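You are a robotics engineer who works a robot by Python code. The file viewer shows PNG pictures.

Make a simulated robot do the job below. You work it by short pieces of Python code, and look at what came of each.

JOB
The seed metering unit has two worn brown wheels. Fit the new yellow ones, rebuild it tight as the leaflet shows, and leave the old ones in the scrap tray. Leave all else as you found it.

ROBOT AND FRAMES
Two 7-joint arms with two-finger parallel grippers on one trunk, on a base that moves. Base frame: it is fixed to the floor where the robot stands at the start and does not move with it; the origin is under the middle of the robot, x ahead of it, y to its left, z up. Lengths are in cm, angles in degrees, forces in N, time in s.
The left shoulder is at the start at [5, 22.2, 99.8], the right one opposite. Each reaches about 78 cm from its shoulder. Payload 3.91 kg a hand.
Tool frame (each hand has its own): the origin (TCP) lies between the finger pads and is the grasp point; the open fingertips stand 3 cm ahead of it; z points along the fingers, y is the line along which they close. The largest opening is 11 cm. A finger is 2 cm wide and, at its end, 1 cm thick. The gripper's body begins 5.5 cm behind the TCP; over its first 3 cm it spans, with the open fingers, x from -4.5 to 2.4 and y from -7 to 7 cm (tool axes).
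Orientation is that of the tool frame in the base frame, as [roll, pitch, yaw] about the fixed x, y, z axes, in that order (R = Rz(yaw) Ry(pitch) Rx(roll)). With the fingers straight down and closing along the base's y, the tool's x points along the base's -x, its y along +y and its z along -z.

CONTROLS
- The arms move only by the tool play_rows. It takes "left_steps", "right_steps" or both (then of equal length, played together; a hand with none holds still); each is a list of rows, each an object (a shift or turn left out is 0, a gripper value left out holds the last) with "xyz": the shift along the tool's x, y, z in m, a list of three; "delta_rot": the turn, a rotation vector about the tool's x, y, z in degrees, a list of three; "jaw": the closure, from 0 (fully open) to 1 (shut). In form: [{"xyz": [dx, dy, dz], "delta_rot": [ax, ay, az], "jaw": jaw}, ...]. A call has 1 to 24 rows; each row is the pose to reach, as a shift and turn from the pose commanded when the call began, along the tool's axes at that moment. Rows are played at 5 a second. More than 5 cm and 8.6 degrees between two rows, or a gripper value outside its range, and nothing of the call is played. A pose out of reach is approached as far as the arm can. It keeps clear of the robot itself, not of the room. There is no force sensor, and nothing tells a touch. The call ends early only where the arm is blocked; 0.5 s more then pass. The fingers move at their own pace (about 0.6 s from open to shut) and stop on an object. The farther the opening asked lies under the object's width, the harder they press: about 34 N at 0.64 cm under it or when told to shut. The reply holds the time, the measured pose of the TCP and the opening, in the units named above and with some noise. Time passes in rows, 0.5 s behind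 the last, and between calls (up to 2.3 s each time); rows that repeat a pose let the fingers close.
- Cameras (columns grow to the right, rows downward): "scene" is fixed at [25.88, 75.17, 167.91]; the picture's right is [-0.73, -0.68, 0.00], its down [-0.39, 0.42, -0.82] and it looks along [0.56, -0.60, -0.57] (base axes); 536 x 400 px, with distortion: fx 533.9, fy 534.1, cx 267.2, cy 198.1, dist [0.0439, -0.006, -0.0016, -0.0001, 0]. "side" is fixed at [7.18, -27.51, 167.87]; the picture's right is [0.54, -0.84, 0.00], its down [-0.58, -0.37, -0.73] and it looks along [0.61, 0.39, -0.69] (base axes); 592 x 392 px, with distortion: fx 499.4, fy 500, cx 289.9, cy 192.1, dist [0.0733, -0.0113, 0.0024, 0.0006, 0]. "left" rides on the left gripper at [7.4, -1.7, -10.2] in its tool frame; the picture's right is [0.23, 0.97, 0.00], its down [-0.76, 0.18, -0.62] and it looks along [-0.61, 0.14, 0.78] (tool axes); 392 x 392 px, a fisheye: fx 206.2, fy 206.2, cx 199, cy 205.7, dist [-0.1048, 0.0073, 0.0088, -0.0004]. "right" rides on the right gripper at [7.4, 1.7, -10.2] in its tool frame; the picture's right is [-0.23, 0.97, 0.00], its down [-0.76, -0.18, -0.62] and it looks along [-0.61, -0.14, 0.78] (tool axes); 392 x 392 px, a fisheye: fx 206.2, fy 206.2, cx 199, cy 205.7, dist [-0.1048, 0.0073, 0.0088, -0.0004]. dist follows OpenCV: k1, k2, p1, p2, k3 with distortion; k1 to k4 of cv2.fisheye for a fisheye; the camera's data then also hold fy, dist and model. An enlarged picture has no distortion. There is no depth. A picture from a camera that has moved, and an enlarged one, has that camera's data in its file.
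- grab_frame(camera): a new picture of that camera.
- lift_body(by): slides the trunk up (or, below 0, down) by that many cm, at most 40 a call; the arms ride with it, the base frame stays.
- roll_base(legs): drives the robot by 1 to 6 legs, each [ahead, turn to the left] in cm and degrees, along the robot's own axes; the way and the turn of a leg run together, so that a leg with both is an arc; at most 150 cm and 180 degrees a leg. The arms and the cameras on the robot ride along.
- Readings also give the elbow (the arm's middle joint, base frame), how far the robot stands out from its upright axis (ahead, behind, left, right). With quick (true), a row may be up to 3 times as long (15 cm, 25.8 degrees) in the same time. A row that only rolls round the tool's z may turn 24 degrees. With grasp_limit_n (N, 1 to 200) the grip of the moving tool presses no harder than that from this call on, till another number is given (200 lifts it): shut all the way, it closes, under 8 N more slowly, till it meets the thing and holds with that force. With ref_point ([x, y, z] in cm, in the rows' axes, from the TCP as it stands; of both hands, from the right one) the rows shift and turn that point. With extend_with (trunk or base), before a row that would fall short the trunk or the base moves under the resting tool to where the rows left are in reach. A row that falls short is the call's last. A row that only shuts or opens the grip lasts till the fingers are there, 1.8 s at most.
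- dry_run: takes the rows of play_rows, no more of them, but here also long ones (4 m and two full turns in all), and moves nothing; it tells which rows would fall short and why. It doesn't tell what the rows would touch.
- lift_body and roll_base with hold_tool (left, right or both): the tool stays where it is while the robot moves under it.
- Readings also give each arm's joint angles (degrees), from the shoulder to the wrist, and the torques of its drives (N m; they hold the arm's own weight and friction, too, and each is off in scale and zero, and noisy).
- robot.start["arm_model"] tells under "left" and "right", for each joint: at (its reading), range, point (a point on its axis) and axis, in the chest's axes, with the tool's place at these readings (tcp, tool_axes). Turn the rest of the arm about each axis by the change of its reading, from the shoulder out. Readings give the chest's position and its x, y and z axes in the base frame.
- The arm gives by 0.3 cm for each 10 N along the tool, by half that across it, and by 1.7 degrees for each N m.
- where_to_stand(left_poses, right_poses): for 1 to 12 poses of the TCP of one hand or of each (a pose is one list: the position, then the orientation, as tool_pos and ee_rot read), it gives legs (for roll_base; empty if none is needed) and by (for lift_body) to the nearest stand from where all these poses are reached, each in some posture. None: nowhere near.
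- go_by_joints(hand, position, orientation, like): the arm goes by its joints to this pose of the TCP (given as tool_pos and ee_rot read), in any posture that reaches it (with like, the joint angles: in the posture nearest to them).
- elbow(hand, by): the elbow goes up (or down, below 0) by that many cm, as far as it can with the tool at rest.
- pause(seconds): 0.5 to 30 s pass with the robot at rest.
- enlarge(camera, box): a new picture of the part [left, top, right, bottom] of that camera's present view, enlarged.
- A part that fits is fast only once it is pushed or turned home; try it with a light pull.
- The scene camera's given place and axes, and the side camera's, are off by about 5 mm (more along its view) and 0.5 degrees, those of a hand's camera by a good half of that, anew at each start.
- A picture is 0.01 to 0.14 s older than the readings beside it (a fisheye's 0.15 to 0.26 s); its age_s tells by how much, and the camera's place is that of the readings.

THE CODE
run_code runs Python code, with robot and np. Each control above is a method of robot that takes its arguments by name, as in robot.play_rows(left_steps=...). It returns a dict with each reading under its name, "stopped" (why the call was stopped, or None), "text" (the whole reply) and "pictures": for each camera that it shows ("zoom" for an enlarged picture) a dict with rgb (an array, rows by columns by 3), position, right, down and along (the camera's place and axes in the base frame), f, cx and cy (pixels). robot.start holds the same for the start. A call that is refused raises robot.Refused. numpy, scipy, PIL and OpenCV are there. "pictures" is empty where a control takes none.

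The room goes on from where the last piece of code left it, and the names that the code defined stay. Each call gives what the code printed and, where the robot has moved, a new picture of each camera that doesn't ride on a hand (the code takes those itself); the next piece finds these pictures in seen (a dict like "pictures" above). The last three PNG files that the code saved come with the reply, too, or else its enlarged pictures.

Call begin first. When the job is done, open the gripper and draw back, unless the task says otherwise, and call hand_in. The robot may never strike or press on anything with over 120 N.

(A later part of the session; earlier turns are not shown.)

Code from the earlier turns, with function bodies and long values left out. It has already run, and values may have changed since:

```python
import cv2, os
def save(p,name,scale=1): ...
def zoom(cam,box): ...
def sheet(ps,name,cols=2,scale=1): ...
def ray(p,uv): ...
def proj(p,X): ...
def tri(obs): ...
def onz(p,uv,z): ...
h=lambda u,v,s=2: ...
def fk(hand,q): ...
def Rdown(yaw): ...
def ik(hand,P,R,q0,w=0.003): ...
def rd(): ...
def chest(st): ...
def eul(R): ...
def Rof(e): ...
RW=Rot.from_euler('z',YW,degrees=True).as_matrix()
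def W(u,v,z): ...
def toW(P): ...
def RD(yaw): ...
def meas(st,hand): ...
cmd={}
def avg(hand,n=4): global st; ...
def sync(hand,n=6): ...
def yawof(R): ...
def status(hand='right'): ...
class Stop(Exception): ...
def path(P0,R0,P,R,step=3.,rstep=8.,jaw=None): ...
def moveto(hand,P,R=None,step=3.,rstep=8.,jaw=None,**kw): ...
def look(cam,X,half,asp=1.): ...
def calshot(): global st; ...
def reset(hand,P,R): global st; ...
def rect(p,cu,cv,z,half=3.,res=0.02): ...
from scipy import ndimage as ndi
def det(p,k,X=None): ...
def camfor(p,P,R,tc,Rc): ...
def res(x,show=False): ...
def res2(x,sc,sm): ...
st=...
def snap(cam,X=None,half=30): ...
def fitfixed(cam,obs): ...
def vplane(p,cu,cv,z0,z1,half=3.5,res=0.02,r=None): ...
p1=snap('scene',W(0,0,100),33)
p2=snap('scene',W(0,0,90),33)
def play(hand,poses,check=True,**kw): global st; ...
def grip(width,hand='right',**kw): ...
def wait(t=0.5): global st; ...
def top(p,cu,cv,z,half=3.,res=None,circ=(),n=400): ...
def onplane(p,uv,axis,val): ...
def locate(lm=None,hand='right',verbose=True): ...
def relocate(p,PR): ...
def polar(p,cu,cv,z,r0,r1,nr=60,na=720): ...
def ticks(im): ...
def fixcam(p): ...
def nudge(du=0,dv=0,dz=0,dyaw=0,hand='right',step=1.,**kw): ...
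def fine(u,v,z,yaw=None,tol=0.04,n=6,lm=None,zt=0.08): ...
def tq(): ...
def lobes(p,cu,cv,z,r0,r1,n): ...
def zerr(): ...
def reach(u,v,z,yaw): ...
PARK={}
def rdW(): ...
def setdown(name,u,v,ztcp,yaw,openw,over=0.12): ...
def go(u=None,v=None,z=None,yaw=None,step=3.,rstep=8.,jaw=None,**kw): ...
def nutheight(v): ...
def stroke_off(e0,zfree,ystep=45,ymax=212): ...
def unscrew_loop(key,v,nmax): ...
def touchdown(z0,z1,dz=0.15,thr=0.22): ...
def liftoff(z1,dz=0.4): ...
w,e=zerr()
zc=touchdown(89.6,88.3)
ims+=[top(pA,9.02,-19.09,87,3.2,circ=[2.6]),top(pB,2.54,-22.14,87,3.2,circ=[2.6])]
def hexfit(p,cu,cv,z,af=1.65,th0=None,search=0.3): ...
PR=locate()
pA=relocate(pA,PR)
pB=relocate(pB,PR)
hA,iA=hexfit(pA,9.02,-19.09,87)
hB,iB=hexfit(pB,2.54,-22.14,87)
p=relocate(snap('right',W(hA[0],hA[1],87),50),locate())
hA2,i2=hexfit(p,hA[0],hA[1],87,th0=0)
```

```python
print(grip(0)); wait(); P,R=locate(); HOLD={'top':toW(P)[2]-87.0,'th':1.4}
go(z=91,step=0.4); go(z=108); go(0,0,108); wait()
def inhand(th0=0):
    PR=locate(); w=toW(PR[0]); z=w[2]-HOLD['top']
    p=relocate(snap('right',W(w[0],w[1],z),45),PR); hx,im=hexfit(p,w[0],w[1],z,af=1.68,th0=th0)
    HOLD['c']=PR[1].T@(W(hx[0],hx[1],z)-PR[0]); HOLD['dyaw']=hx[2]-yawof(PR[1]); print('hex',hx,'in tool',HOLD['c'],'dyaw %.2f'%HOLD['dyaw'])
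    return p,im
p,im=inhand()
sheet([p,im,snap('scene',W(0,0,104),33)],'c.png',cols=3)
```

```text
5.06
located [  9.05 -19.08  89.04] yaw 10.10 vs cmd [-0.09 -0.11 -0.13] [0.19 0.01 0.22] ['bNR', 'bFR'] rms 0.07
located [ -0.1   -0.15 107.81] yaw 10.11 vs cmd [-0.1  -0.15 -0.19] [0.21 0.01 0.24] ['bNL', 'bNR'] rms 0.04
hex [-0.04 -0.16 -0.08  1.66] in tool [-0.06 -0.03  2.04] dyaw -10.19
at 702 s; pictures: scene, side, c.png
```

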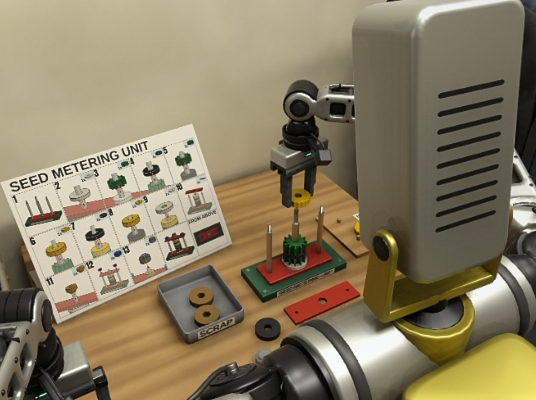

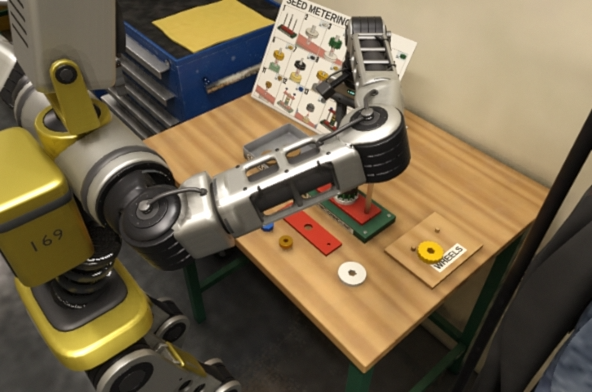

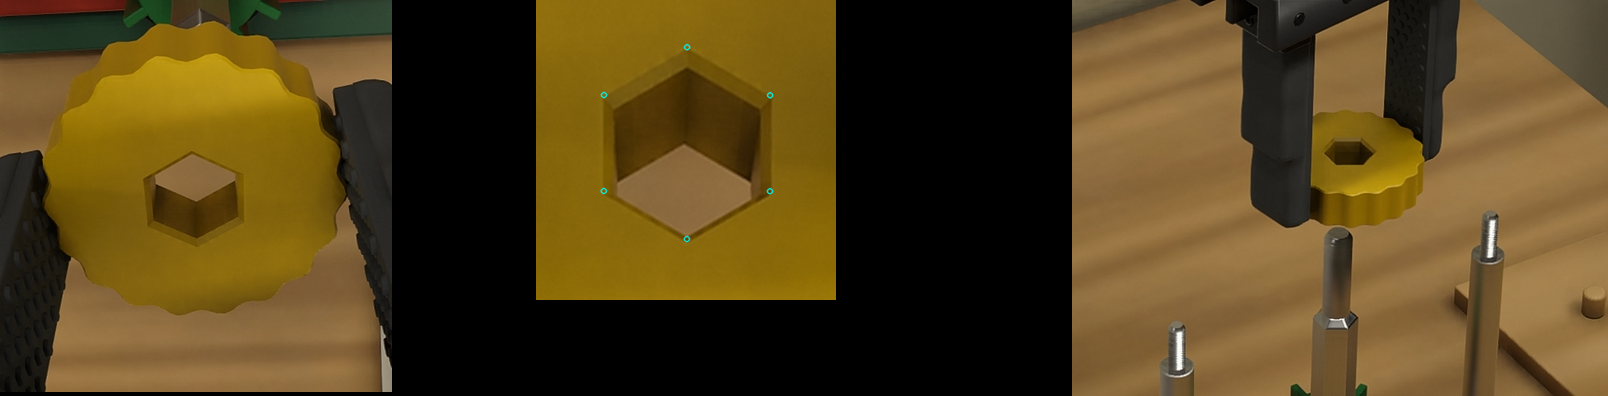

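```python
def target(cu=0,cv=0,hexyaw=0):
    yaw=hexyaw-HOLD['dyaw']; off=(RD(yaw)@HOLD['c'])@RW
    return cu-off[0],cv-off[1],yaw
def descend(tu,tv,zend,dz=0.3,thr=0.2,corr=True):
    """step down; stop when the hand lags behind. returns located z"""
    log=[]; w,e=zerr(); e0=float(np.clip(e[2],-0.1,0.05))
    while w[2]>zend:
        d=np.array([tu-w[0],tv-w[1]]); d=d*0.5 if (corr and np.hypot(*d)>0.05) else d*0
        c=toW(cmd['right'][0]); 
        if np.hypot(c[0]+d[0]-tu,c[1]+d[1]-tv)>0.3: d=d*0
        nudge(d[0],d[1],-dz); w,e=zerr(); log.append((*np.round(w,2).tolist(),round(float(e[2]),2),float(tq()[0])))
        if e[2]-e0>thr: print(log); return w[2],True
    print(log); return w[2],False
tu,tv,ty=target(); bot=HOLD['top']+HOLD['th']
fine(tu,tv,103.0+bot,ty)
descend(tu,tv,99.7+bot,dz=0.6)
fine(tu,tv,99.4+bot,ty)
ims=[snap('right',W(0,0,100.8),45)]
z,hit=descend(tu,tv,93.6+bot,dz=0.3); print('bottom at',z-bot,hit)
ims+=[snap('right',W(0,0,z-2),55),snap('scene',W(0,0,96),33)]
sheet(ims,'c.png',cols=3)
```

```text
fine 5 err [ 0.03 -0.03  0.02] yaw err 0.11 tilt [0.23 0.02 0.  ] cmd [  0.06   0.   106.5 ]
[(0.02, 0.03, 105.84, -0.06, 11.51), (-0.05, -0.04, 105.28, -0.03, 11.4), (-0.07, 0.03, 104.7, -0.0, 11.06), (-0.08, 0.06, 104.04, -0.06, 11.43), (-0.09, 0.04, 103.39, -0.12, 11.33), (-0.11, -0.05, 102.89, -0.01, 11.13)]
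fine 5 err [-0.06 -0.09 -0.01] yaw err 0.10 tilt [ 0.21  0.04 -0.  ] cmd [  0.08   0.09 102.84]
[(0.07, 0.05, 102.53, -0.0, 11.49), (-0.03, 0.12, 102.2, -0.03, 11.33), (-0.03, 0.04, 101.98, 0.04, 10.83), (-0.0, 0.03, 101.61, -0.02, 11.14), (0.01, 0.07, 101.31, -0.02, 10.68), (-0.02, -0.01, 101.14, 0.1, 10.41), (-0.01, 0.02, 100.89, 0.16, 10.37), (-0.02, 0.01, 100.55, 0.12, 9.92), (-0.03, 0.02, 100.24, 0.11, 10.0), (-0.03, 0.02, 99.84, 0.0, 9.92), (-0.02, 0.02, 99.51, -0.02, 9.79), (-0.03, 0.02, 99.23, -0.01, 9.77), (-0.03, 0.02, 98.9, -0.03, 9.79), (-0.03, 0.02, 98.53, -0.11, 9.72), (-0.01, 0.04, 98.24, -0.09, 10.23), (-0.03, 0.01, 98.05, 0.02, 9.59), (-0.03, 0.01, 97.78, 0.04, 9.36), (-0.03, 0.02, 97.51, 0.07, 9.25), (0.0, 0.02, 97.25, 0.11, 9.32), (-0.02, -0.01, 97.25, 0.41, 7.72)]
bottom at 93.81025301461081 True
at 741 s; pictures: scene, side, c.png
```

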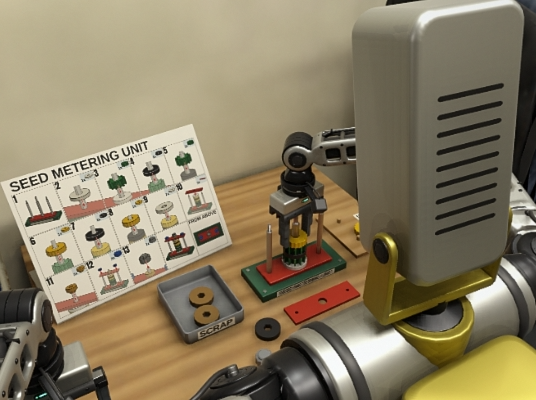

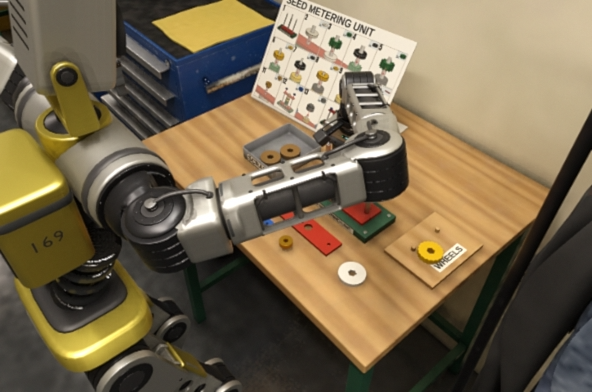

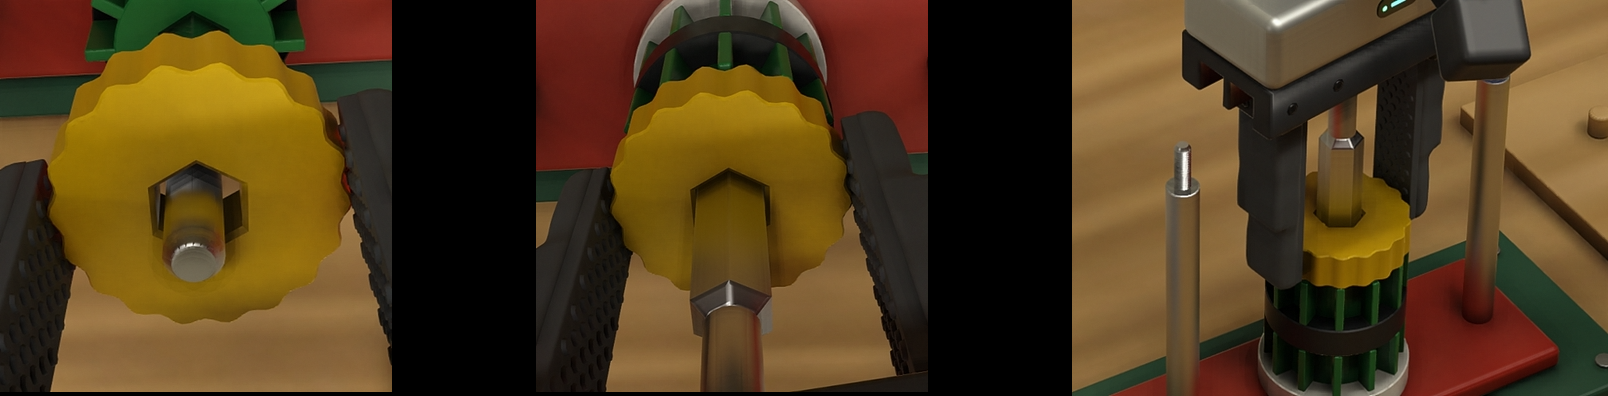

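```python
nudge(dz=0.3); grip(5.6); grip(6.6); go(z=108,step=1.5); go(-12,13.8,108,0); wait()
c=snap('scene',W(0,0,95),33); ims=[vplane(p2,0,0,91,98,half=3,res=0.0175,r=2.6),vplane(c,0,0,91,98,half=3,res=0.0175,r=2.6)]
def pick_hex(u,v,ztop,ztcp,openw,yaw,th0=0,lm=False):
    go(u,v,None,yaw); go(z=ztcp+3); grip(openw); wait()
    p=snap('right',W(u,v,ztop),45); hx,im=hexfit(p,u,v,ztop,af=1.68,th0=th0); print('hex',hx)
    go(hx[0],hx[1]); go(z=ztcp,step=0.8)
    for i in range(4):
        wait(); p=snap('right',W(u,v,ztop),45); hx,im=hexfit(p,hx[0],hx[1],ztop,af=1.68,th0=th0); w=toW(p['tool'][0]); d=np.array([hx[0]-w[0],hx[1]-w[1],ztcp-w[2]]); print('off',d,hx[2:])
        if np.hypot(d[0],d[1])<0.1 and abs(d[2])<0.1: break
        nudge(*(d*0.8))
    print('width',grip(0)); wait(); return rdW()[2]-ztop,im
t,im=pick_hex(-12.05,13.7,86.1,88.25,6.4,0); HOLD={'top':t,'th':1.2}; print(HOLD)
go(z=90,step=0.6); go(z=108); go(0,0,108); wait()
p,im2=inhand()
sheet(ims+[im,im2],'c.png',cols=4)
```

```text
hex [-12.    13.89   0.     1.66]
off [ 0.11 -0.05 -0.17] [0.   1.66]
off [-0.13  0.05  0.18] [-0.63  1.65]
off [ 0.14 -0.07 -0.07] [-0.    1.67]
off [-0.07  0.03 -0.02] [0.41 1.66]
width 5.03
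{'top': np.float64(2.160000000000011), 'th': 1.2}
located [ -0.24  -0.15 107.89] yaw 0.10 vs cmd [-0.24 -0.15 -0.11] [0.07 0.02 0.1 ] ['bNL', 'bNR'] rms 0.12
hex [-0.3  -0.17 -0.03  1.65] in tool [ 0.06 -0.02  2.16] dyaw -0.13
at 762 s; pictures: scene, side, c.png
```

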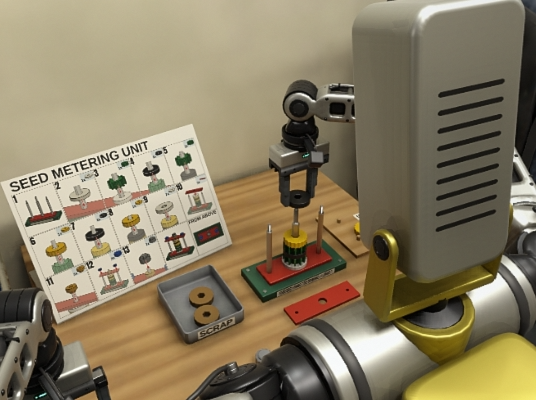

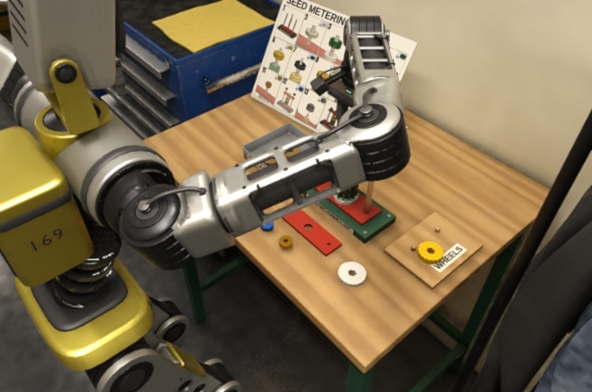

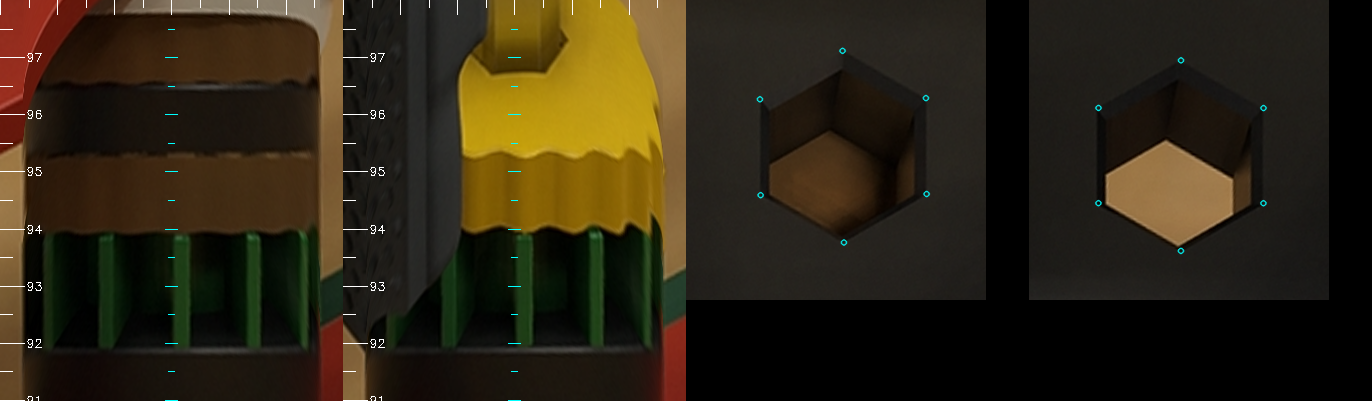

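```python
def insert(zseat,hexyaw=0):
    tu,tv,ty=target(hexyaw=hexyaw); bot=HOLD['top']+HOLD['th']
    fine(tu,tv,103.0+bot,ty,tol=0.07)
    z,hit=descend(tu,tv,99.9+bot,dz=0.6,thr=0.3)
    if hit: raise Stop('hit tip')
    fine(tu,tv,99.4+bot,ty,tol=0.06)
    z,hit=descend(tu,tv,zseat-0.4+bot,dz=0.3,thr=0.26); print('bottom at',z-bot,hit)
    return z-bot
zb=insert(95.3)
ims=[snap('right',W(0,0,96.5),55),snap('scene',W(0,0,96),33)['rgb'][:,70:466]]
if abs(zb-95.25)<0.2:
    nudge(dz=0.3); grip(5.6); grip(6.6); go(z=108,step=1.5); go(2.55,-22.15,108,0); go(z=96); wait()
    c=snap('scene',W(0,0,95),33); ims.append(vplane(c,0,0,92,99,half=3,res=0.0175,r=2.6))
    ims.append(snap('right'))
sheet(ims,'c.png',cols=4)
```

```text
fine 3 err [ 0.01 -0.05 -0.05] yaw err 0.01 tilt [ 0.06  0.   -0.  ] cmd [  0.11   0.08 106.47]
[(-0.04, 0.1, 105.85, -0.02, 11.06), (0.04, -0.02, 105.25, -0.02, 11.34), (0.03, -0.02, 104.63, -0.04, 11.34), (0.09, 0.05, 104.0, -0.07, 11.31), (0.04, 0.11, 103.41, -0.06, 11.16), (0.08, 0.03, 102.74, -0.14, 11.27)]
fine 0 err [-0.01 -0.02  0.03] yaw err 0.03 tilt [ 0.11 -0.    0.  ] cmd [  0.18  -0.   102.87]
[(0.08, 0.06, 102.42, -0.16, 11.5), (0.16, -0.01, 102.11, -0.16, 11.48), (0.07, 0.1, 102.06, 0.09, 9.84), (0.06, 0.06, 101.59, -0.08, 11.58), (0.09, 0.04, 101.3, -0.08, 11.52), (0.09, 0.05, 100.99, -0.08, 11.36), (0.09, 0.05, 100.68, -0.09, 11.2), (0.1, 0.06, 100.42, -0.05, 11.41), (0.1, 0.05, 100.09, -0.09, 11.44), (0.08, 0.04, 99.8, -0.07, 11.04), (0.09, 0.03, 99.47, -0.1, 11.72), (0.09, 0.05, 99.2, -0.07, 11.5), (0.08, 0.03, 98.96, -0.01, 11.3), (0.08, 0.05, 98.72, 0.04, 10.34), (0.08, 0.05, 98.7, 0.32, 8.88)]
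bottom at 95.33620547697267 True
at 796 s; pictures: scene, side, c.png
```

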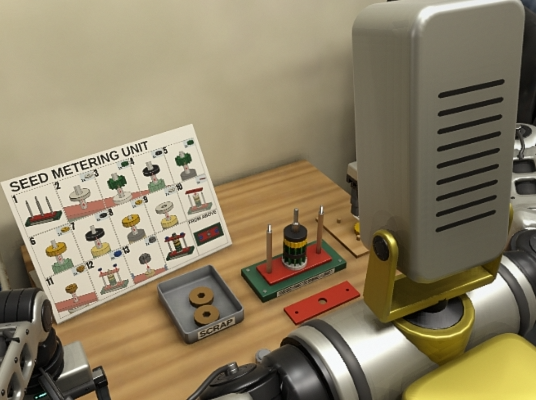

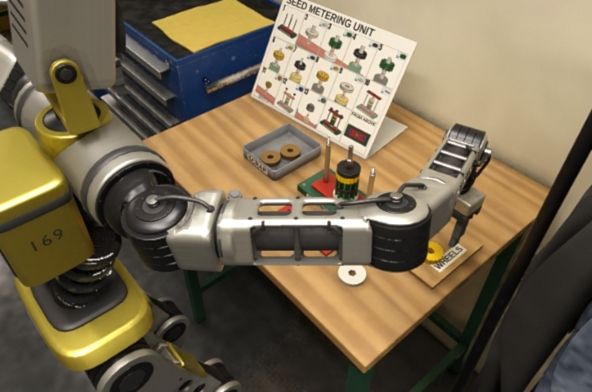

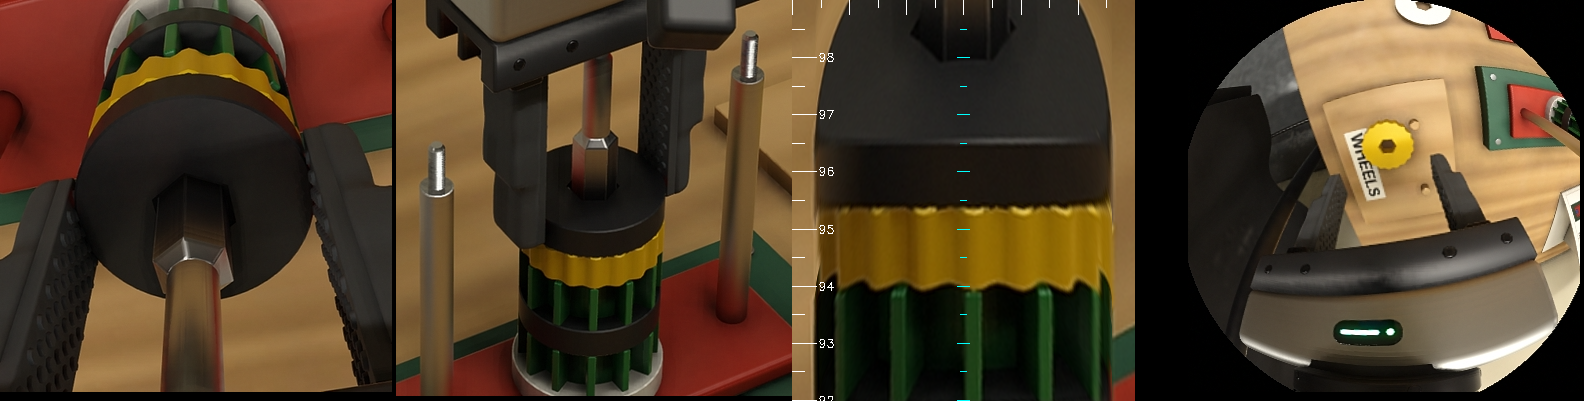

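```python
go(2.55,-22.15,93,-30); grip(6.3); go(z=89.8,step=1); wait()
PR=locate(); p=relocate(snap('right',W(2.55,-22.15,87),55),PR); hx,im=hexfit(p,2.55,-22.15,87,af=1.68,th0=20); print(hx)
fine(hx[0],hx[1],89.15,-30,tol=0.08)
print(grip(0)); wait(); P,R=locate(); HOLD={'top':toW(P)[2]-87.0,'th':1.4}
go(z=91,step=0.5); go(z=108); go(0,0,108,10); wait()
p2_,im2=inhand()
sheet([p,p2_,im2],'c.png',cols=3)
```

```text
located [  2.39 -22.2   89.57] yaw -30.05 vs cmd [-0.16 -0.05 -0.23] [-0.    0.19 -0.05] ['bNR', 'bFR'] rms 0.25
[  2.55 -22.17  19.8    1.69]
fine 4 err [ 0.02 -0.07  0.05] yaw err -0.02 tilt [0.04 0.08 0.  ] cmd [  2.59 -22.07  89.29]
5.05
located [  2.53 -22.1   89.1 ] yaw -29.99 vs cmd [-0.06 -0.03 -0.19] [0.04 0.08 0.01] ['bNR', 'bFR'] rms 0.05
located [  0.     0.17 107.93] yaw 10.15 vs cmd [ 0.    0.17 -0.07] [-0.08 -0.12  0.15] ['bNL', 'bNR'] rms 0.11
hex [0.12 0.15 0.47 1.66] in tool [-0.11 -0.03  2.1 ] dyaw -9.68
at 811 s; pictures: scene, side, c.png
```

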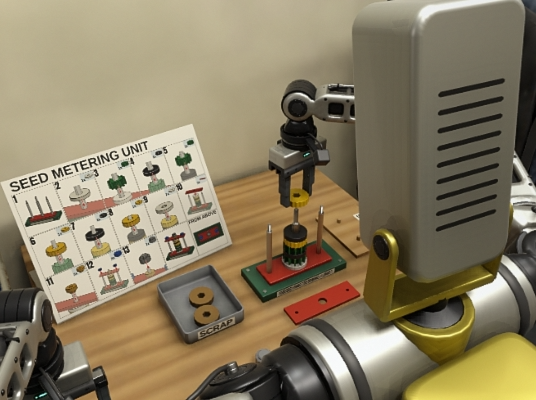

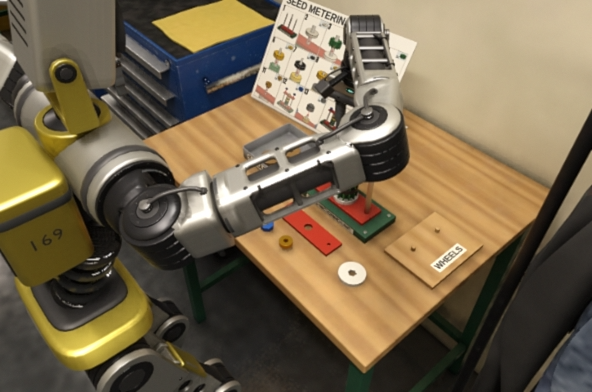

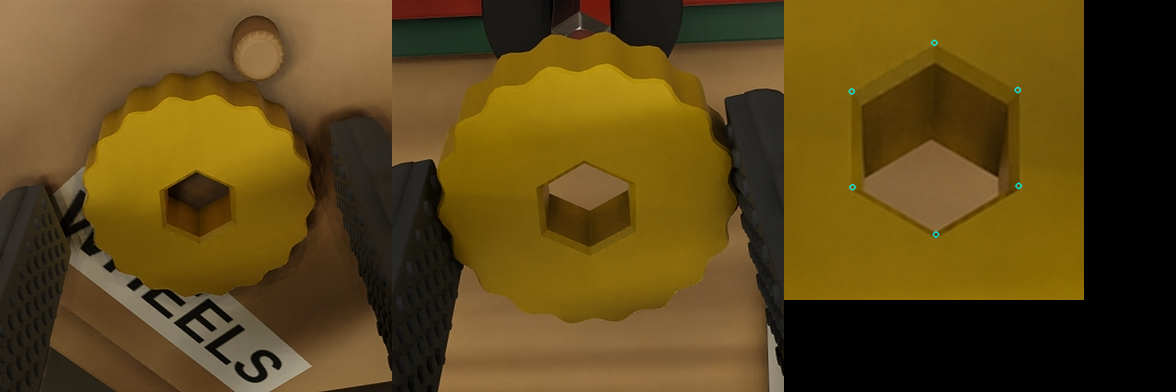

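```python
HOLD['top']=2.02; inhand()
zb=insert(96.5)
ims=[snap('scene',W(0,0,97),33)['rgb'][:,70:466]]
if abs(zb-96.5)>0.2: raise Stop('not seated')
nudge(dz=0.3); grip(5.6); grip(6.8); go(z=108,step=1.5); go(-13,-15,108,0); wait()
c=snap('scene',W(0,0,96),33); ims.append(vplane(c,0,0,93,100,half=3,res=0.0175,r=2.6))
t,im=pick_hex(-13,-15,85.9,88.08,6.9,0); HOLD={'top':t,'th':1.0}; print(HOLD)
go(z=90,step=0.6); go(z=108); go(0,0,108); wait()
p,im2=inhand()
sheet(ims+[p,im2],'c.png',cols=4)
```

```text
located [  0.     0.16 107.93] yaw 10.16 vs cmd [ 0.    0.16 -0.07] [-0.08 -0.12  0.16] ['bNL', 'bNR'] rms 0.11
hex [0.06 0.15 0.4  1.65] in tool [-0.05 -0.02  2.02] dyaw -9.75
fine 3 err [-0.01 -0.06 -0.02] yaw err 0.20 tilt [-0.07 -0.12 -0.  ] cmd [ -0.02  -0.08 106.36]
[(0.01, 0.11, 105.7, -0.06, 11.45), (-0.04, -0.0, 105.16, 0.0, 11.02), (-0.08, -0.09, 104.63, 0.07, 11.26), (-0.08, -0.05, 103.86, -0.1, 11.66), (-0.06, -0.05, 103.31, -0.05, 11.43)]
fine 5 err [-0.07  0.07 -0.06] yaw err 0.18 tilt [ 0.02 -0.09  0.  ] cmd [ -0.02  -0.07 102.86]
[(-0.07, 0.02, 102.53, -0.03, 11.08), (-0.08, 0.03, 102.21, -0.05, 11.38), (-0.01, 0.04, 101.89, -0.07, 11.27), (-0.02, 0.06, 101.6, -0.06, 11.06), (-0.06, 0.04, 101.36, 0.0, 10.77), (-0.07, 0.01, 101.02, -0.04, 10.77), (-0.06, 0.02, 100.74, -0.02, 10.32), (-0.11, 0.02, 100.51, 0.05, 9.96), (-0.05, -0.01, 100.1, -0.05, 10.49), (-0.05, 0.03, 99.92, 0.06, 9.5), (-0.07, 0.03, 99.92, 0.36, 8.2)]
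bottom at 96.49784935804887 True
hex [-13.22 -14.9    0.05   1.65]
off [-0.   -0.2  -0.01] [-0.    1.66]
off [-0.03 -0.02  0.09] [0.2  1.64]
width 5.4
{'top': np.float64(2.0799999999999983), 'th': 1.0}
located [  0.14   0.08 107.89] yaw 0.03 vs cmd [ 0.14  0.08 -0.11] [0.11 0.11 0.03] ['bNL', 'bNR'] rms 0.10
hex [ 0.28  0.08 -0.25  1.65] in tool [-0.15  0.    2.08] dyaw -0.28
at 856 s; pictures: scene, side, c.png
```

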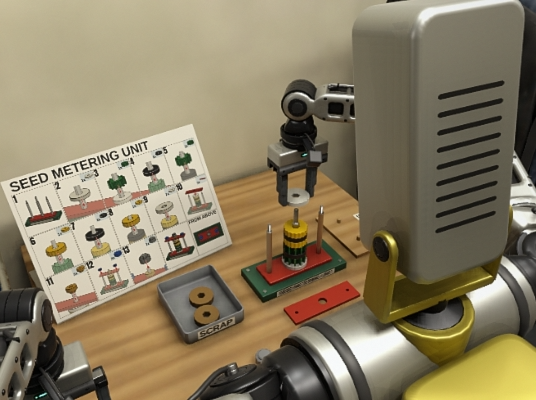

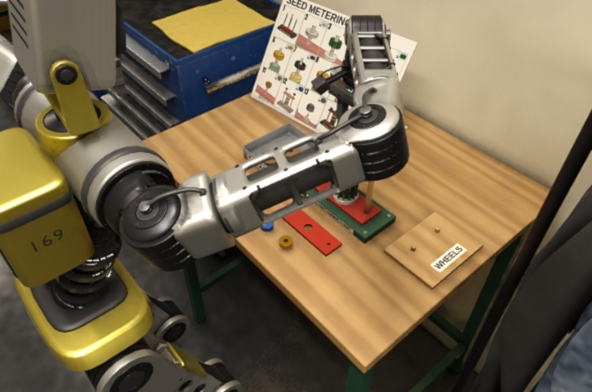

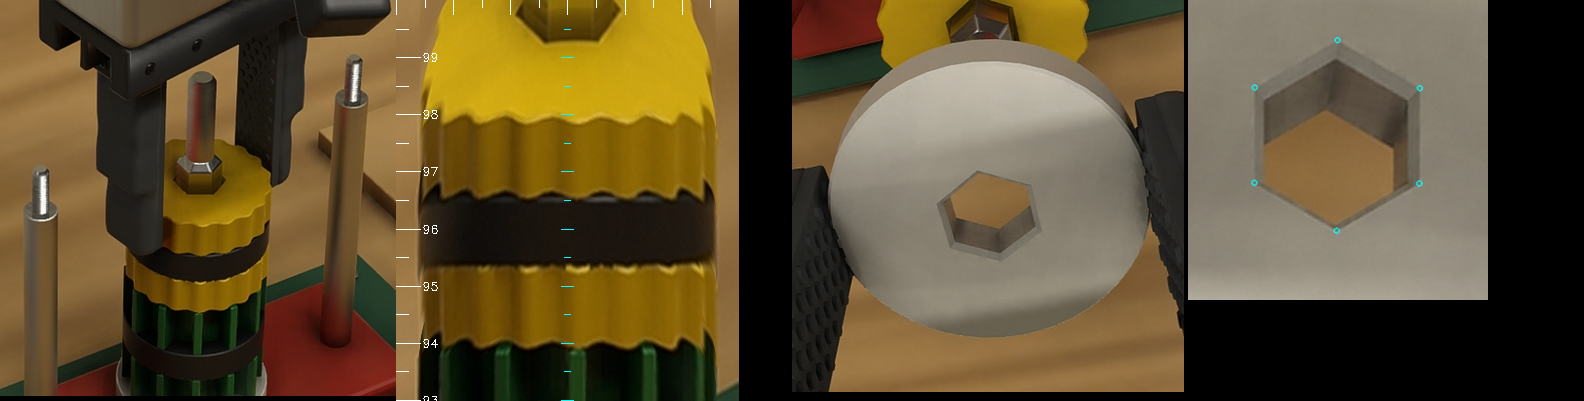

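```python
zb=insert(97.9)
if abs(zb-97.9)>0.2: raise Stop('not seated')
nudge(dz=0.3); grip(6.0); grip(7.0); go(z=108,step=1.5); go(-11.3,0,108,-90); wait()
c=snap('scene',W(0,0,97),33); ims=[vplane(c,0,0,94,101,half=3,res=0.0175,r=2.7),vplane(p1,0,0,94,101,half=3,res=0.0175,r=2.7)]
def circfit(p,cu,cv,z,r,search=0.25,pol=0,arc=(0,360),dr=0.03):
    res=0.01; half=r+search+0.2; im,uu,vv=rect(p,cu,cv,z,half,res); g=np.log(cv2.GaussianBlur(im.astype(np.float32),(0,0),1.5)+8); n=g.shape[0]; c=(n-1)/2
    a=np.radians(np.linspace(arc[0],arc[1],60,endpoint=False)); d=np.c_[np.cos(a),np.sin(a)]
    def samp(q): return np.stack([ndi.map_coordinates(g[...,i],[c-q[:,0]/res,c-q[:,1]/res],order=1,mode='nearest') for i in range(3)],1)
    def score(x):
        S_=lambda o: samp(x[:2]+d*(x[2]+o))
        e=np.linalg.norm(S_(0.02)-S_(-0.02),axis=1); sgn=1 if pol>=0 else -1
        flat=np.linalg.norm(S_(0.11*sgn)-S_(0.04*sgn),axis=1)
        return np.mean(np.sqrt(e+1e-3))-np.mean(np.sqrt(flat+1e-3))
    G=np.arange(-search,search+.01,0.025); best=sorted([(score(np.array([a_,b_,r])),a_,b_) for a_ in G for b_ in G],reverse=True)
    from scipy.optimize import minimize
    rs=[]
    for b in best[:3]:
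        x0=np.array([b[1],b[2],r]); r_=minimize(lambda x:-score(x)+3*max(0,abs(x[2]-r)-dr),x0,method='Nelder-Mead',options={'initial_simplex':np.vstack([x0,x0+0.015*np.eye(3)]),'xatol':1e-3,'fatol':1e-5}); rs.append((r_.fun,r_.x))
    f,x=min(rs,key=lambda a:a[0]); im=im.copy()
    for q in (x[:2]+d[::5]*x[2]): cv2.circle(im,(int((c-q[1]/res)*16),int((c-q[0]/res)*16)),16,(0,255,255),1,cv2.LINE_AA,4)
    return np.array([cu+x[0],cv+x[1],x[2]]),cv2.resize(im,(260,260))
grip(5.9); go(z=91); wait(); PR=locate()
hs=[]
for v,r_ in ((6.52,0.37),(0,0.95),(-6.52,0.37)):
    p=relocate(snap('right',W(-11.3,v,85.7),33),PR); x,im=circfit(p,-11.3,v,85.7,r_,0.35); print(x); hs.append(x); ims.append(im)
sheet(ims,'c.png',cols=5)
```

```text
fine 4 err [ 0.02 -0.05  0.03] yaw err 0.25 tilt [ 0.03  0.09 -0.  ] cmd [ -0.13  -0.06 106.1 ]
[(-0.17, 0.02, 105.46, -0.04, 11.55), (-0.25, 0.09, 104.85, -0.05, 11.7), (-0.2, 0.07, 104.2, -0.1, 11.15), (-0.08, -0.02, 103.63, -0.07, 11.45), (-0.06, -0.01, 103.05, -0.05, 11.12), (-0.08, -0.06, 102.49, -0.01, 11.49)]
fine 1 err [ 0.03 -0.02 -0.01] yaw err 0.25 tilt [ 0.01  0.09 -0.  ] cmd [ -0.19  -0.11 102.49]
[(-0.24, 0.04, 102.09, -0.1, 11.23), (-0.24, 0.04, 101.77, -0.12, 11.56), (-0.19, 0.01, 101.47, -0.11, 11.45), (-0.15, -0.02, 101.23, -0.06, 11.05), (-0.21, -0.03, 101.1, 0.12, 10.29), (-0.2, -0.01, 101.09, 0.41, 8.0)]
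bottom at 98.01450300959885 True
located [-11.32  -0.26  90.78] yaw -89.82 vs cmd [-0.02 -0.26 -0.22] [0.19 0.03 0.18] ['bNL', 'bFL'] rms 0.09
[-11.27   6.57   0.4 ]
[-11.28   0.12   0.95]
[-11.26  -6.32   0.38]
at 885 s; pictures: scene, side, c.png
```

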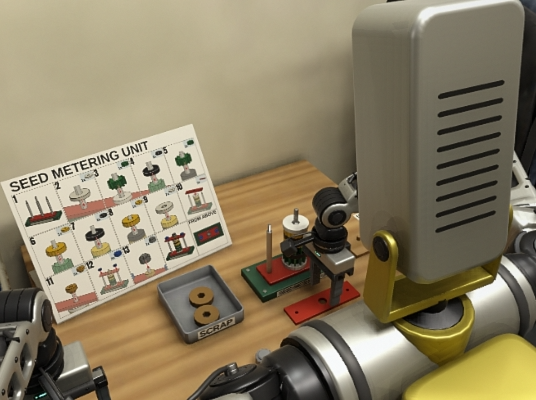

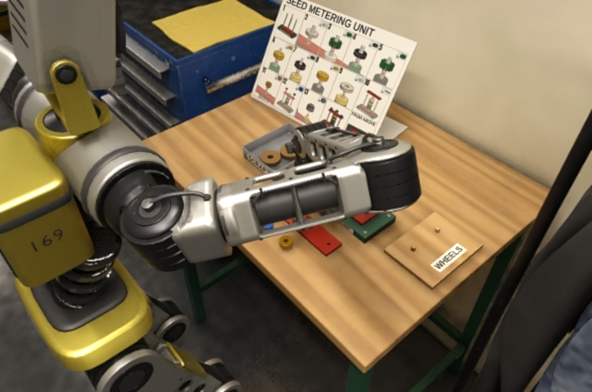

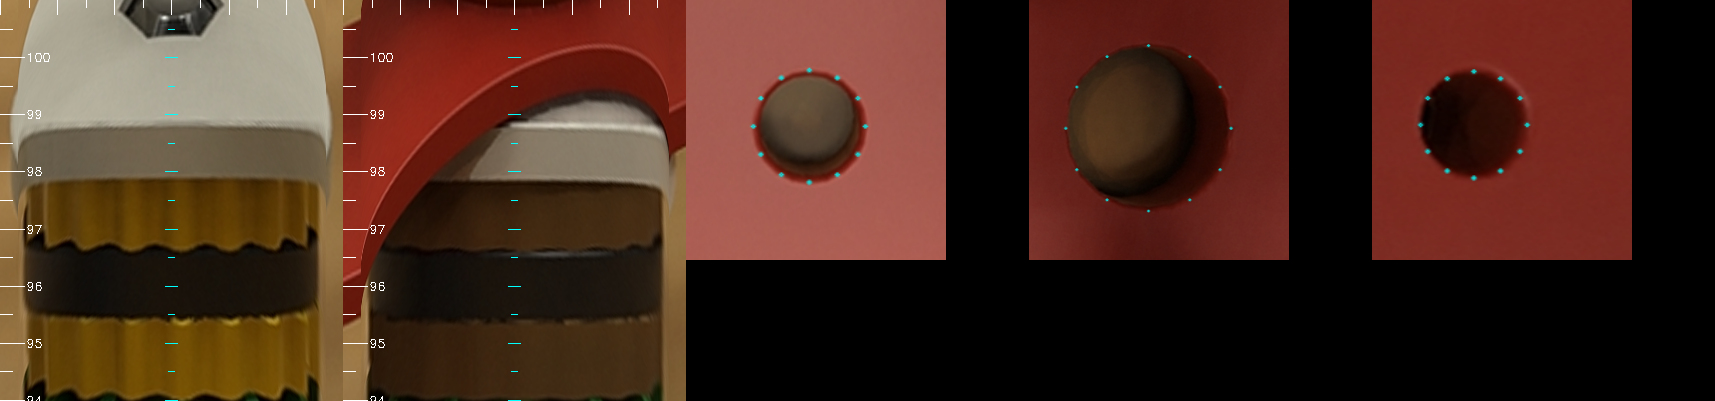

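```python
go(-11.27,0.06,88.6,step=1); fine(-11.27,0.06,88.03,-90,tol=0.08)
print(grip(0)); wait(); P,R=locate(); ztcp=toW(P)[2]
go(z=90,step=0.6); go(z=108); go(0,0,108); go(z=106.3); wait()
def plate_inhand(top_):
    PR=locate(); w=toW(PR[0]); z=w[2]-top_; out=[];ims=[]
    for dv,r_ in ((6.52,0.39),(0,0.95)):
        p=relocate(snap('right',W(w[0],w[1]+dv,z),33),PR); x,im=circfit(p,w[0],w[1]+dv,z,r_,0.25); out.append(x); ims.append(im)
    print('tool',w,'holes',out); return PR,out,ims
PR,hs,ims=plate_inhand(ztcp-85.65)
c=snap('scene',W(0,0,102),36)
hh=[]
for v in (6.52,-6.52):
    x,im=circfit(c,0,v,toW(PR[0])[2]-(ztcp-85.65),0.39,0.3); print('scene hole',x); ims.append(im)
sheet(ims,'b.png',cols=4); save(c,'c.png',1.5)
```

```text
fine 2 err [-0.06  0.01  0.03] yaw err -0.21 tilt [0.2 0.  0. ] cmd [-11.09   0.18  88.07]
4.75
located [-11.22   0.04  88.  ] yaw -89.79 vs cmd [-0.13 -0.14 -0.07] [ 0.2  -0.1   0.21] ['bNL'] rms 0.03
located [  0.07  -0.11 106.37] yaw -89.81 vs cmd [ 0.07 -0.11  0.07] [ 0.19 -0.01  0.19] ['bNL', 'bFL'] rms 0.11
tool [  0.07  -0.11 106.37] holes [array([0.05, 6.38, 0.4 ]), array([ 0.06, -0.15,  0.96])]
scene hole [-0.12  6.47  0.4 ]
scene hole [-0.08 -6.58  0.36]
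at 895 s; pictures: scene, side, b.png, c.png
```

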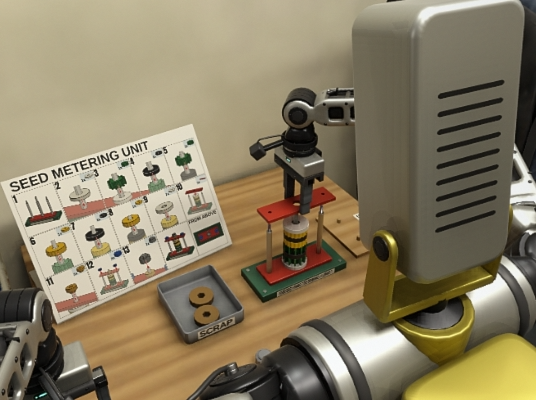

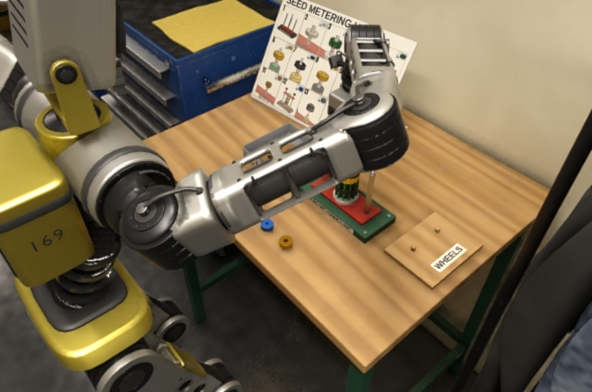

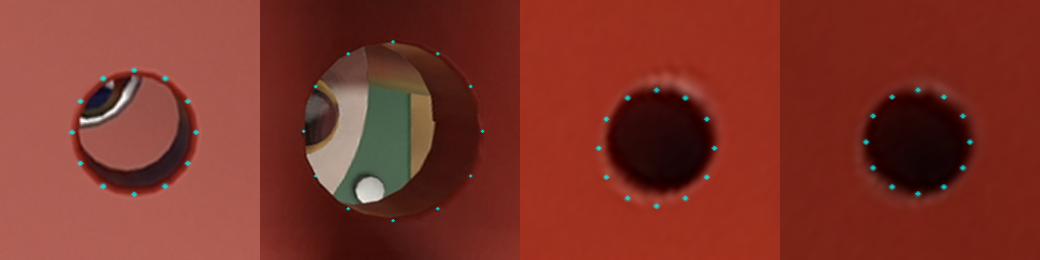

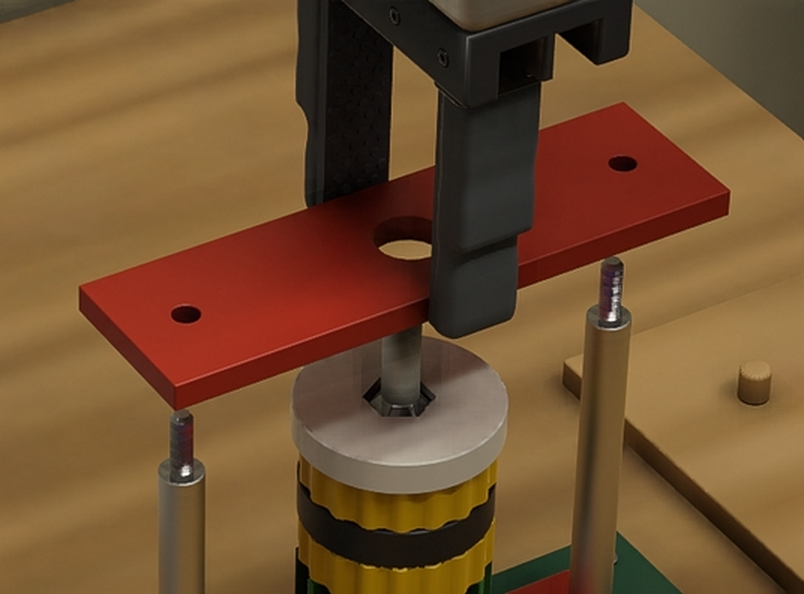

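```python
fine(0.01,0.02,106.0,-89.95,tol=0.06); descend(0.01,0.02,104.6,dz=0.5,thr=0.3)
PR=fine(0.01,0.02,104.3,-89.95,tol=0.04)
def sight():
    PR=locate(); w=toW(PR[0]); z=w[2]-2.35
    p=relocate(snap('right',W(0,6.52,z),33),PR); x,im=circfit(p,0,6.52,z,0.39,0.25); print('hole',x)
    return [im,top(p,0,6.52,100.92,0.8,circ=[0.22],n=260)]
ims=sight(); c=snap('scene',W(0,0,101),36)
sheet(ims,'b.png',cols=4); save(c,'c.png',1.5)
```

```text
fine 2 err [ 0.   -0.06 -0.01] yaw err -0.13 tilt [ 0.19 -0.01 -0.  ] cmd [ -0.05   0.06 105.94]
[(0.02, 0.06, 105.5, 0.06, 12.22), (0.03, 0.06, 105.21, 0.27, 11.91), (-0.04, 0.1, 104.59, 0.15, 11.97)]
fine 5 err [-0.09  0.01  0.06] yaw err -0.08 tilt [0.19 0.01 0.  ] cmd [  0.05  -0.09 104.33]
located [  0.1    0.01 104.25] yaw -89.88 vs cmd [ 0.05  0.11 -0.08] [0.19 0.01 0.12] ['bNL', 'bFL'] rms 0.13
hole [0.08 6.51 0.4 ]
at 907 s; pictures: scene, side, b.png, c.png
```

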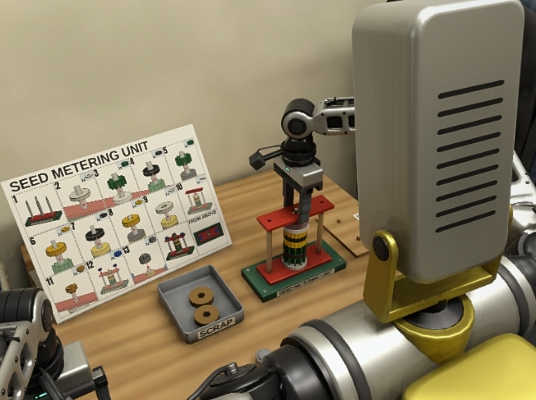

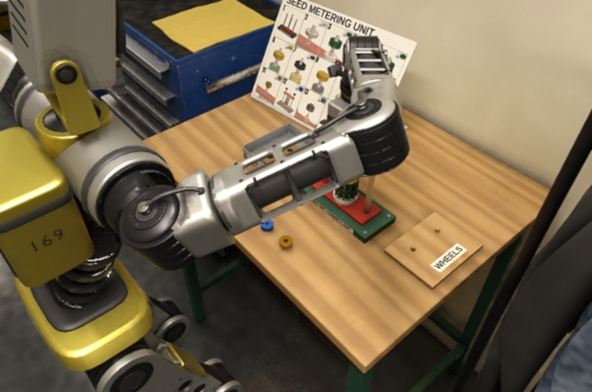

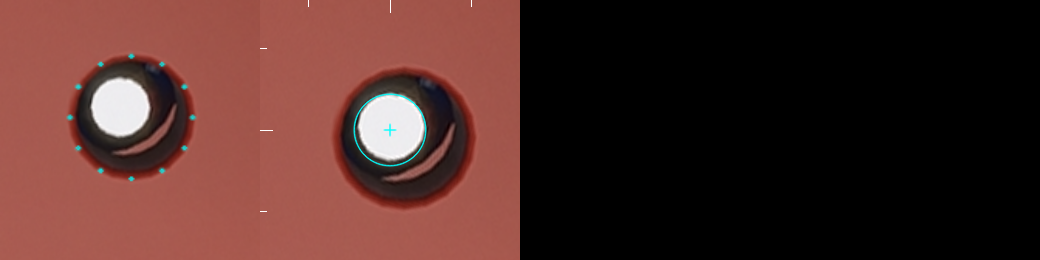

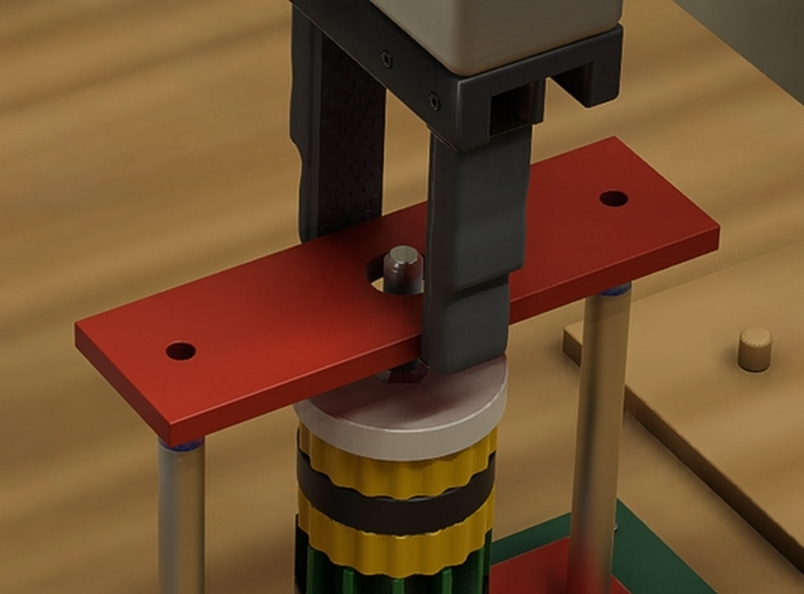

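```python
nudge(du=-0.06)
z,hit=descend(0.01,0.02,101.8,dz=0.2,thr=0.28); print(z,hit)
ims=sight(); c=snap('scene',W(0,0,101),36)
sheet(ims,'b.png',cols=2); save(c,'c.png',1.5)
```

```text
[(0.01, -0.06, 104.15, 0.02, 11.28), (-0.08, 0.01, 103.9, -0.02, 11.11), (-0.05, -0.0, 103.76, 0.03, 11.71), (-0.01, 0.06, 103.51, -0.02, 11.57), (-0.0, 0.05, 103.25, -0.08, 11.68), (-0.02, -0.05, 103.07, -0.06, 11.51), (0.03, 0.06, 102.86, -0.06, 11.81), (0.04, 0.0, 102.64, -0.08, 11.6), (0.04, 0.02, 102.45, -0.08, 11.64), (0.0, -0.06, 102.35, 0.02, 11.05), (-0.0, -0.01, 102.36, 0.23, 9.64), (0.0, 0.03, 102.36, 0.44, 8.59)]
102.36047614241028 True
located [  0.     0.03 102.36] yaw -89.90 vs cmd [-0.08 -0.04  0.43] [ 0.19 -0.31  0.1 ] ['bNL', 'bFL'] rms 0.14
hole [0.01 6.52 0.41]
at 920 s; pictures: scene, side, b.png, c.png
```

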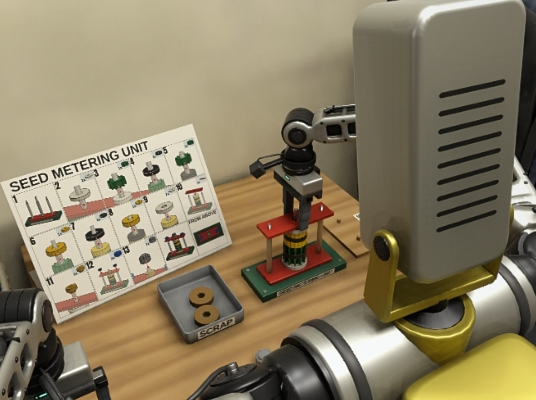

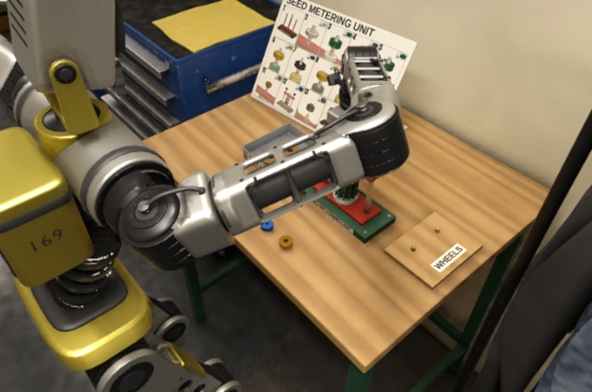

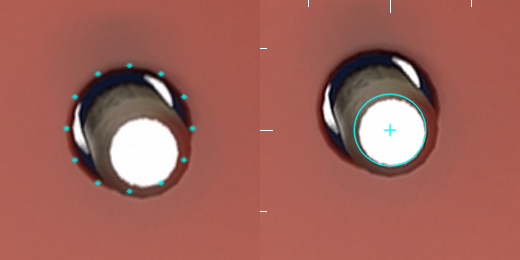

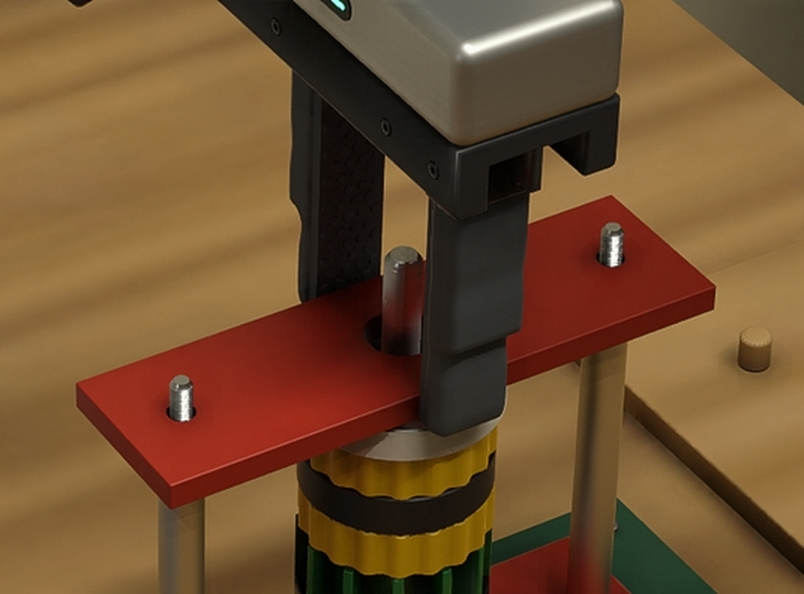

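```python
nudge(dz=0.35); grip(5.3); grip(6.2); go(z=108,step=1.5); go(-18,-0.5,108,0); grip(4.4); go(z=92); wait()
c=snap('scene',W(0,0,100),33)
print(c['cx'],c['cy'],p1['cx'],p1['cy'])
blend=c['rgb'].copy(); blend[...,0]=c['rgb'][...,0]; blend[...,1]=p1['rgb'][...,0]; blend[...,2]=p1['rgb'][...,0]
save({'rgb':np.hstack([c['rgb'],blend])},'c.png',1.4)
def pick_round(u,v,ztop,ztcp,r,openw,yaw,force,pol=1,arc=(0,360)):
    go(u,v,None,yaw); grip(openw); go(z=ztcp+2.5); wait()
    p=snap('right',W(u,v,ztop),36); x,im=circfit(p,u,v,ztop,r,0.35,pol,arc); print('circle',x)
    go(x[0],x[1]); go(z=ztcp,step=0.8)
    for i in range(5):
        wait(); p=snap('right',W(u,v,ztop),40); x,im=circfit(p,x[0],x[1],ztop,r,0.3,pol,arc); w=toW(p['tool'][0]); d=np.array([x[0]-w[0],x[1]-w[1],ztcp-w[2]]); print('off',d,x[2])
        if abs(d[0])<0.06 and abs(d[1])<0.12 and abs(d[2])<0.1: break
        if i<4: nudge(*(d*0.7))
    print('width',grip(0,grasp_limit_n=force)); wait(); return rdW()[2]-ztop,im
t,im=pick_round(-18,-0.5,86.48,88.75,0.56,4.4,0,200); HOLD={'top':t,'th':1.6}; print(HOLD)
go(z=90.5,step=0.6); go(z=108); go(0,0,108); wait()
def inhand_round(r,pol=1,arc=(0,360)):
    PR=locate(); w=toW(PR[0]); z=w[2]-HOLD['top']
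    p=relocate(snap('right',W(w[0],w[1],z),36),PR); x,im=circfit(p,w[0],w[1],z,r,0.25,pol,arc)
    HOLD['c']=PR[1].T@(W(x[0],x[1],z)-PR[0]); HOLD['dyaw']=0; print('circle',x,'in tool',HOLD['c'])
    return p,im
p,im3=inhand_round(1.5,-1); p,im2=inhand_round(0.56)
cs=snap('scene',W(0,0,105),33); w=toW(p['tool'][0]); x,im4=circfit(cs,w[0],w[1],w[2]-HOLD['top'],0.56,0.3); print('scene',x)
sheet([im,im2,im3,im4,cv2.resize(p['rgb'],(260,260))],'b.png',cols=5)
```

```text
95.5 78.5 95.5 78.5
circle [-17.99  -0.33   0.56]
off [-0.05 -0.05 -0.12] 0.5575352390226422
off [ 0.05 -0.09 -0.01] 0.5578735872875242
width 2.9
{'top': np.float64(2.269999999999996), 'th': 1.6}
located [ -0.17   0.05 107.98] yaw 0.08 vs cmd [-0.17  0.05 -0.02] [-0.09  0.08  0.08] ['bNL', 'bNR'] rms 0.07
circle [-0.11  0.01  1.47] in tool [-0.06 -0.04  2.27]
located [ -0.18   0.05 107.97] yaw 0.08 vs cmd [-0.18  0.05 -0.03] [-0.09  0.08  0.08] ['bNL', 'bNR'] rms 0.07
circle [-0.12  0.02  0.56] in tool [-0.06 -0.03  2.27]
scene [-0.02 -0.12  0.53]
at 940 s; pictures: scene, side, c.png, b.png
```

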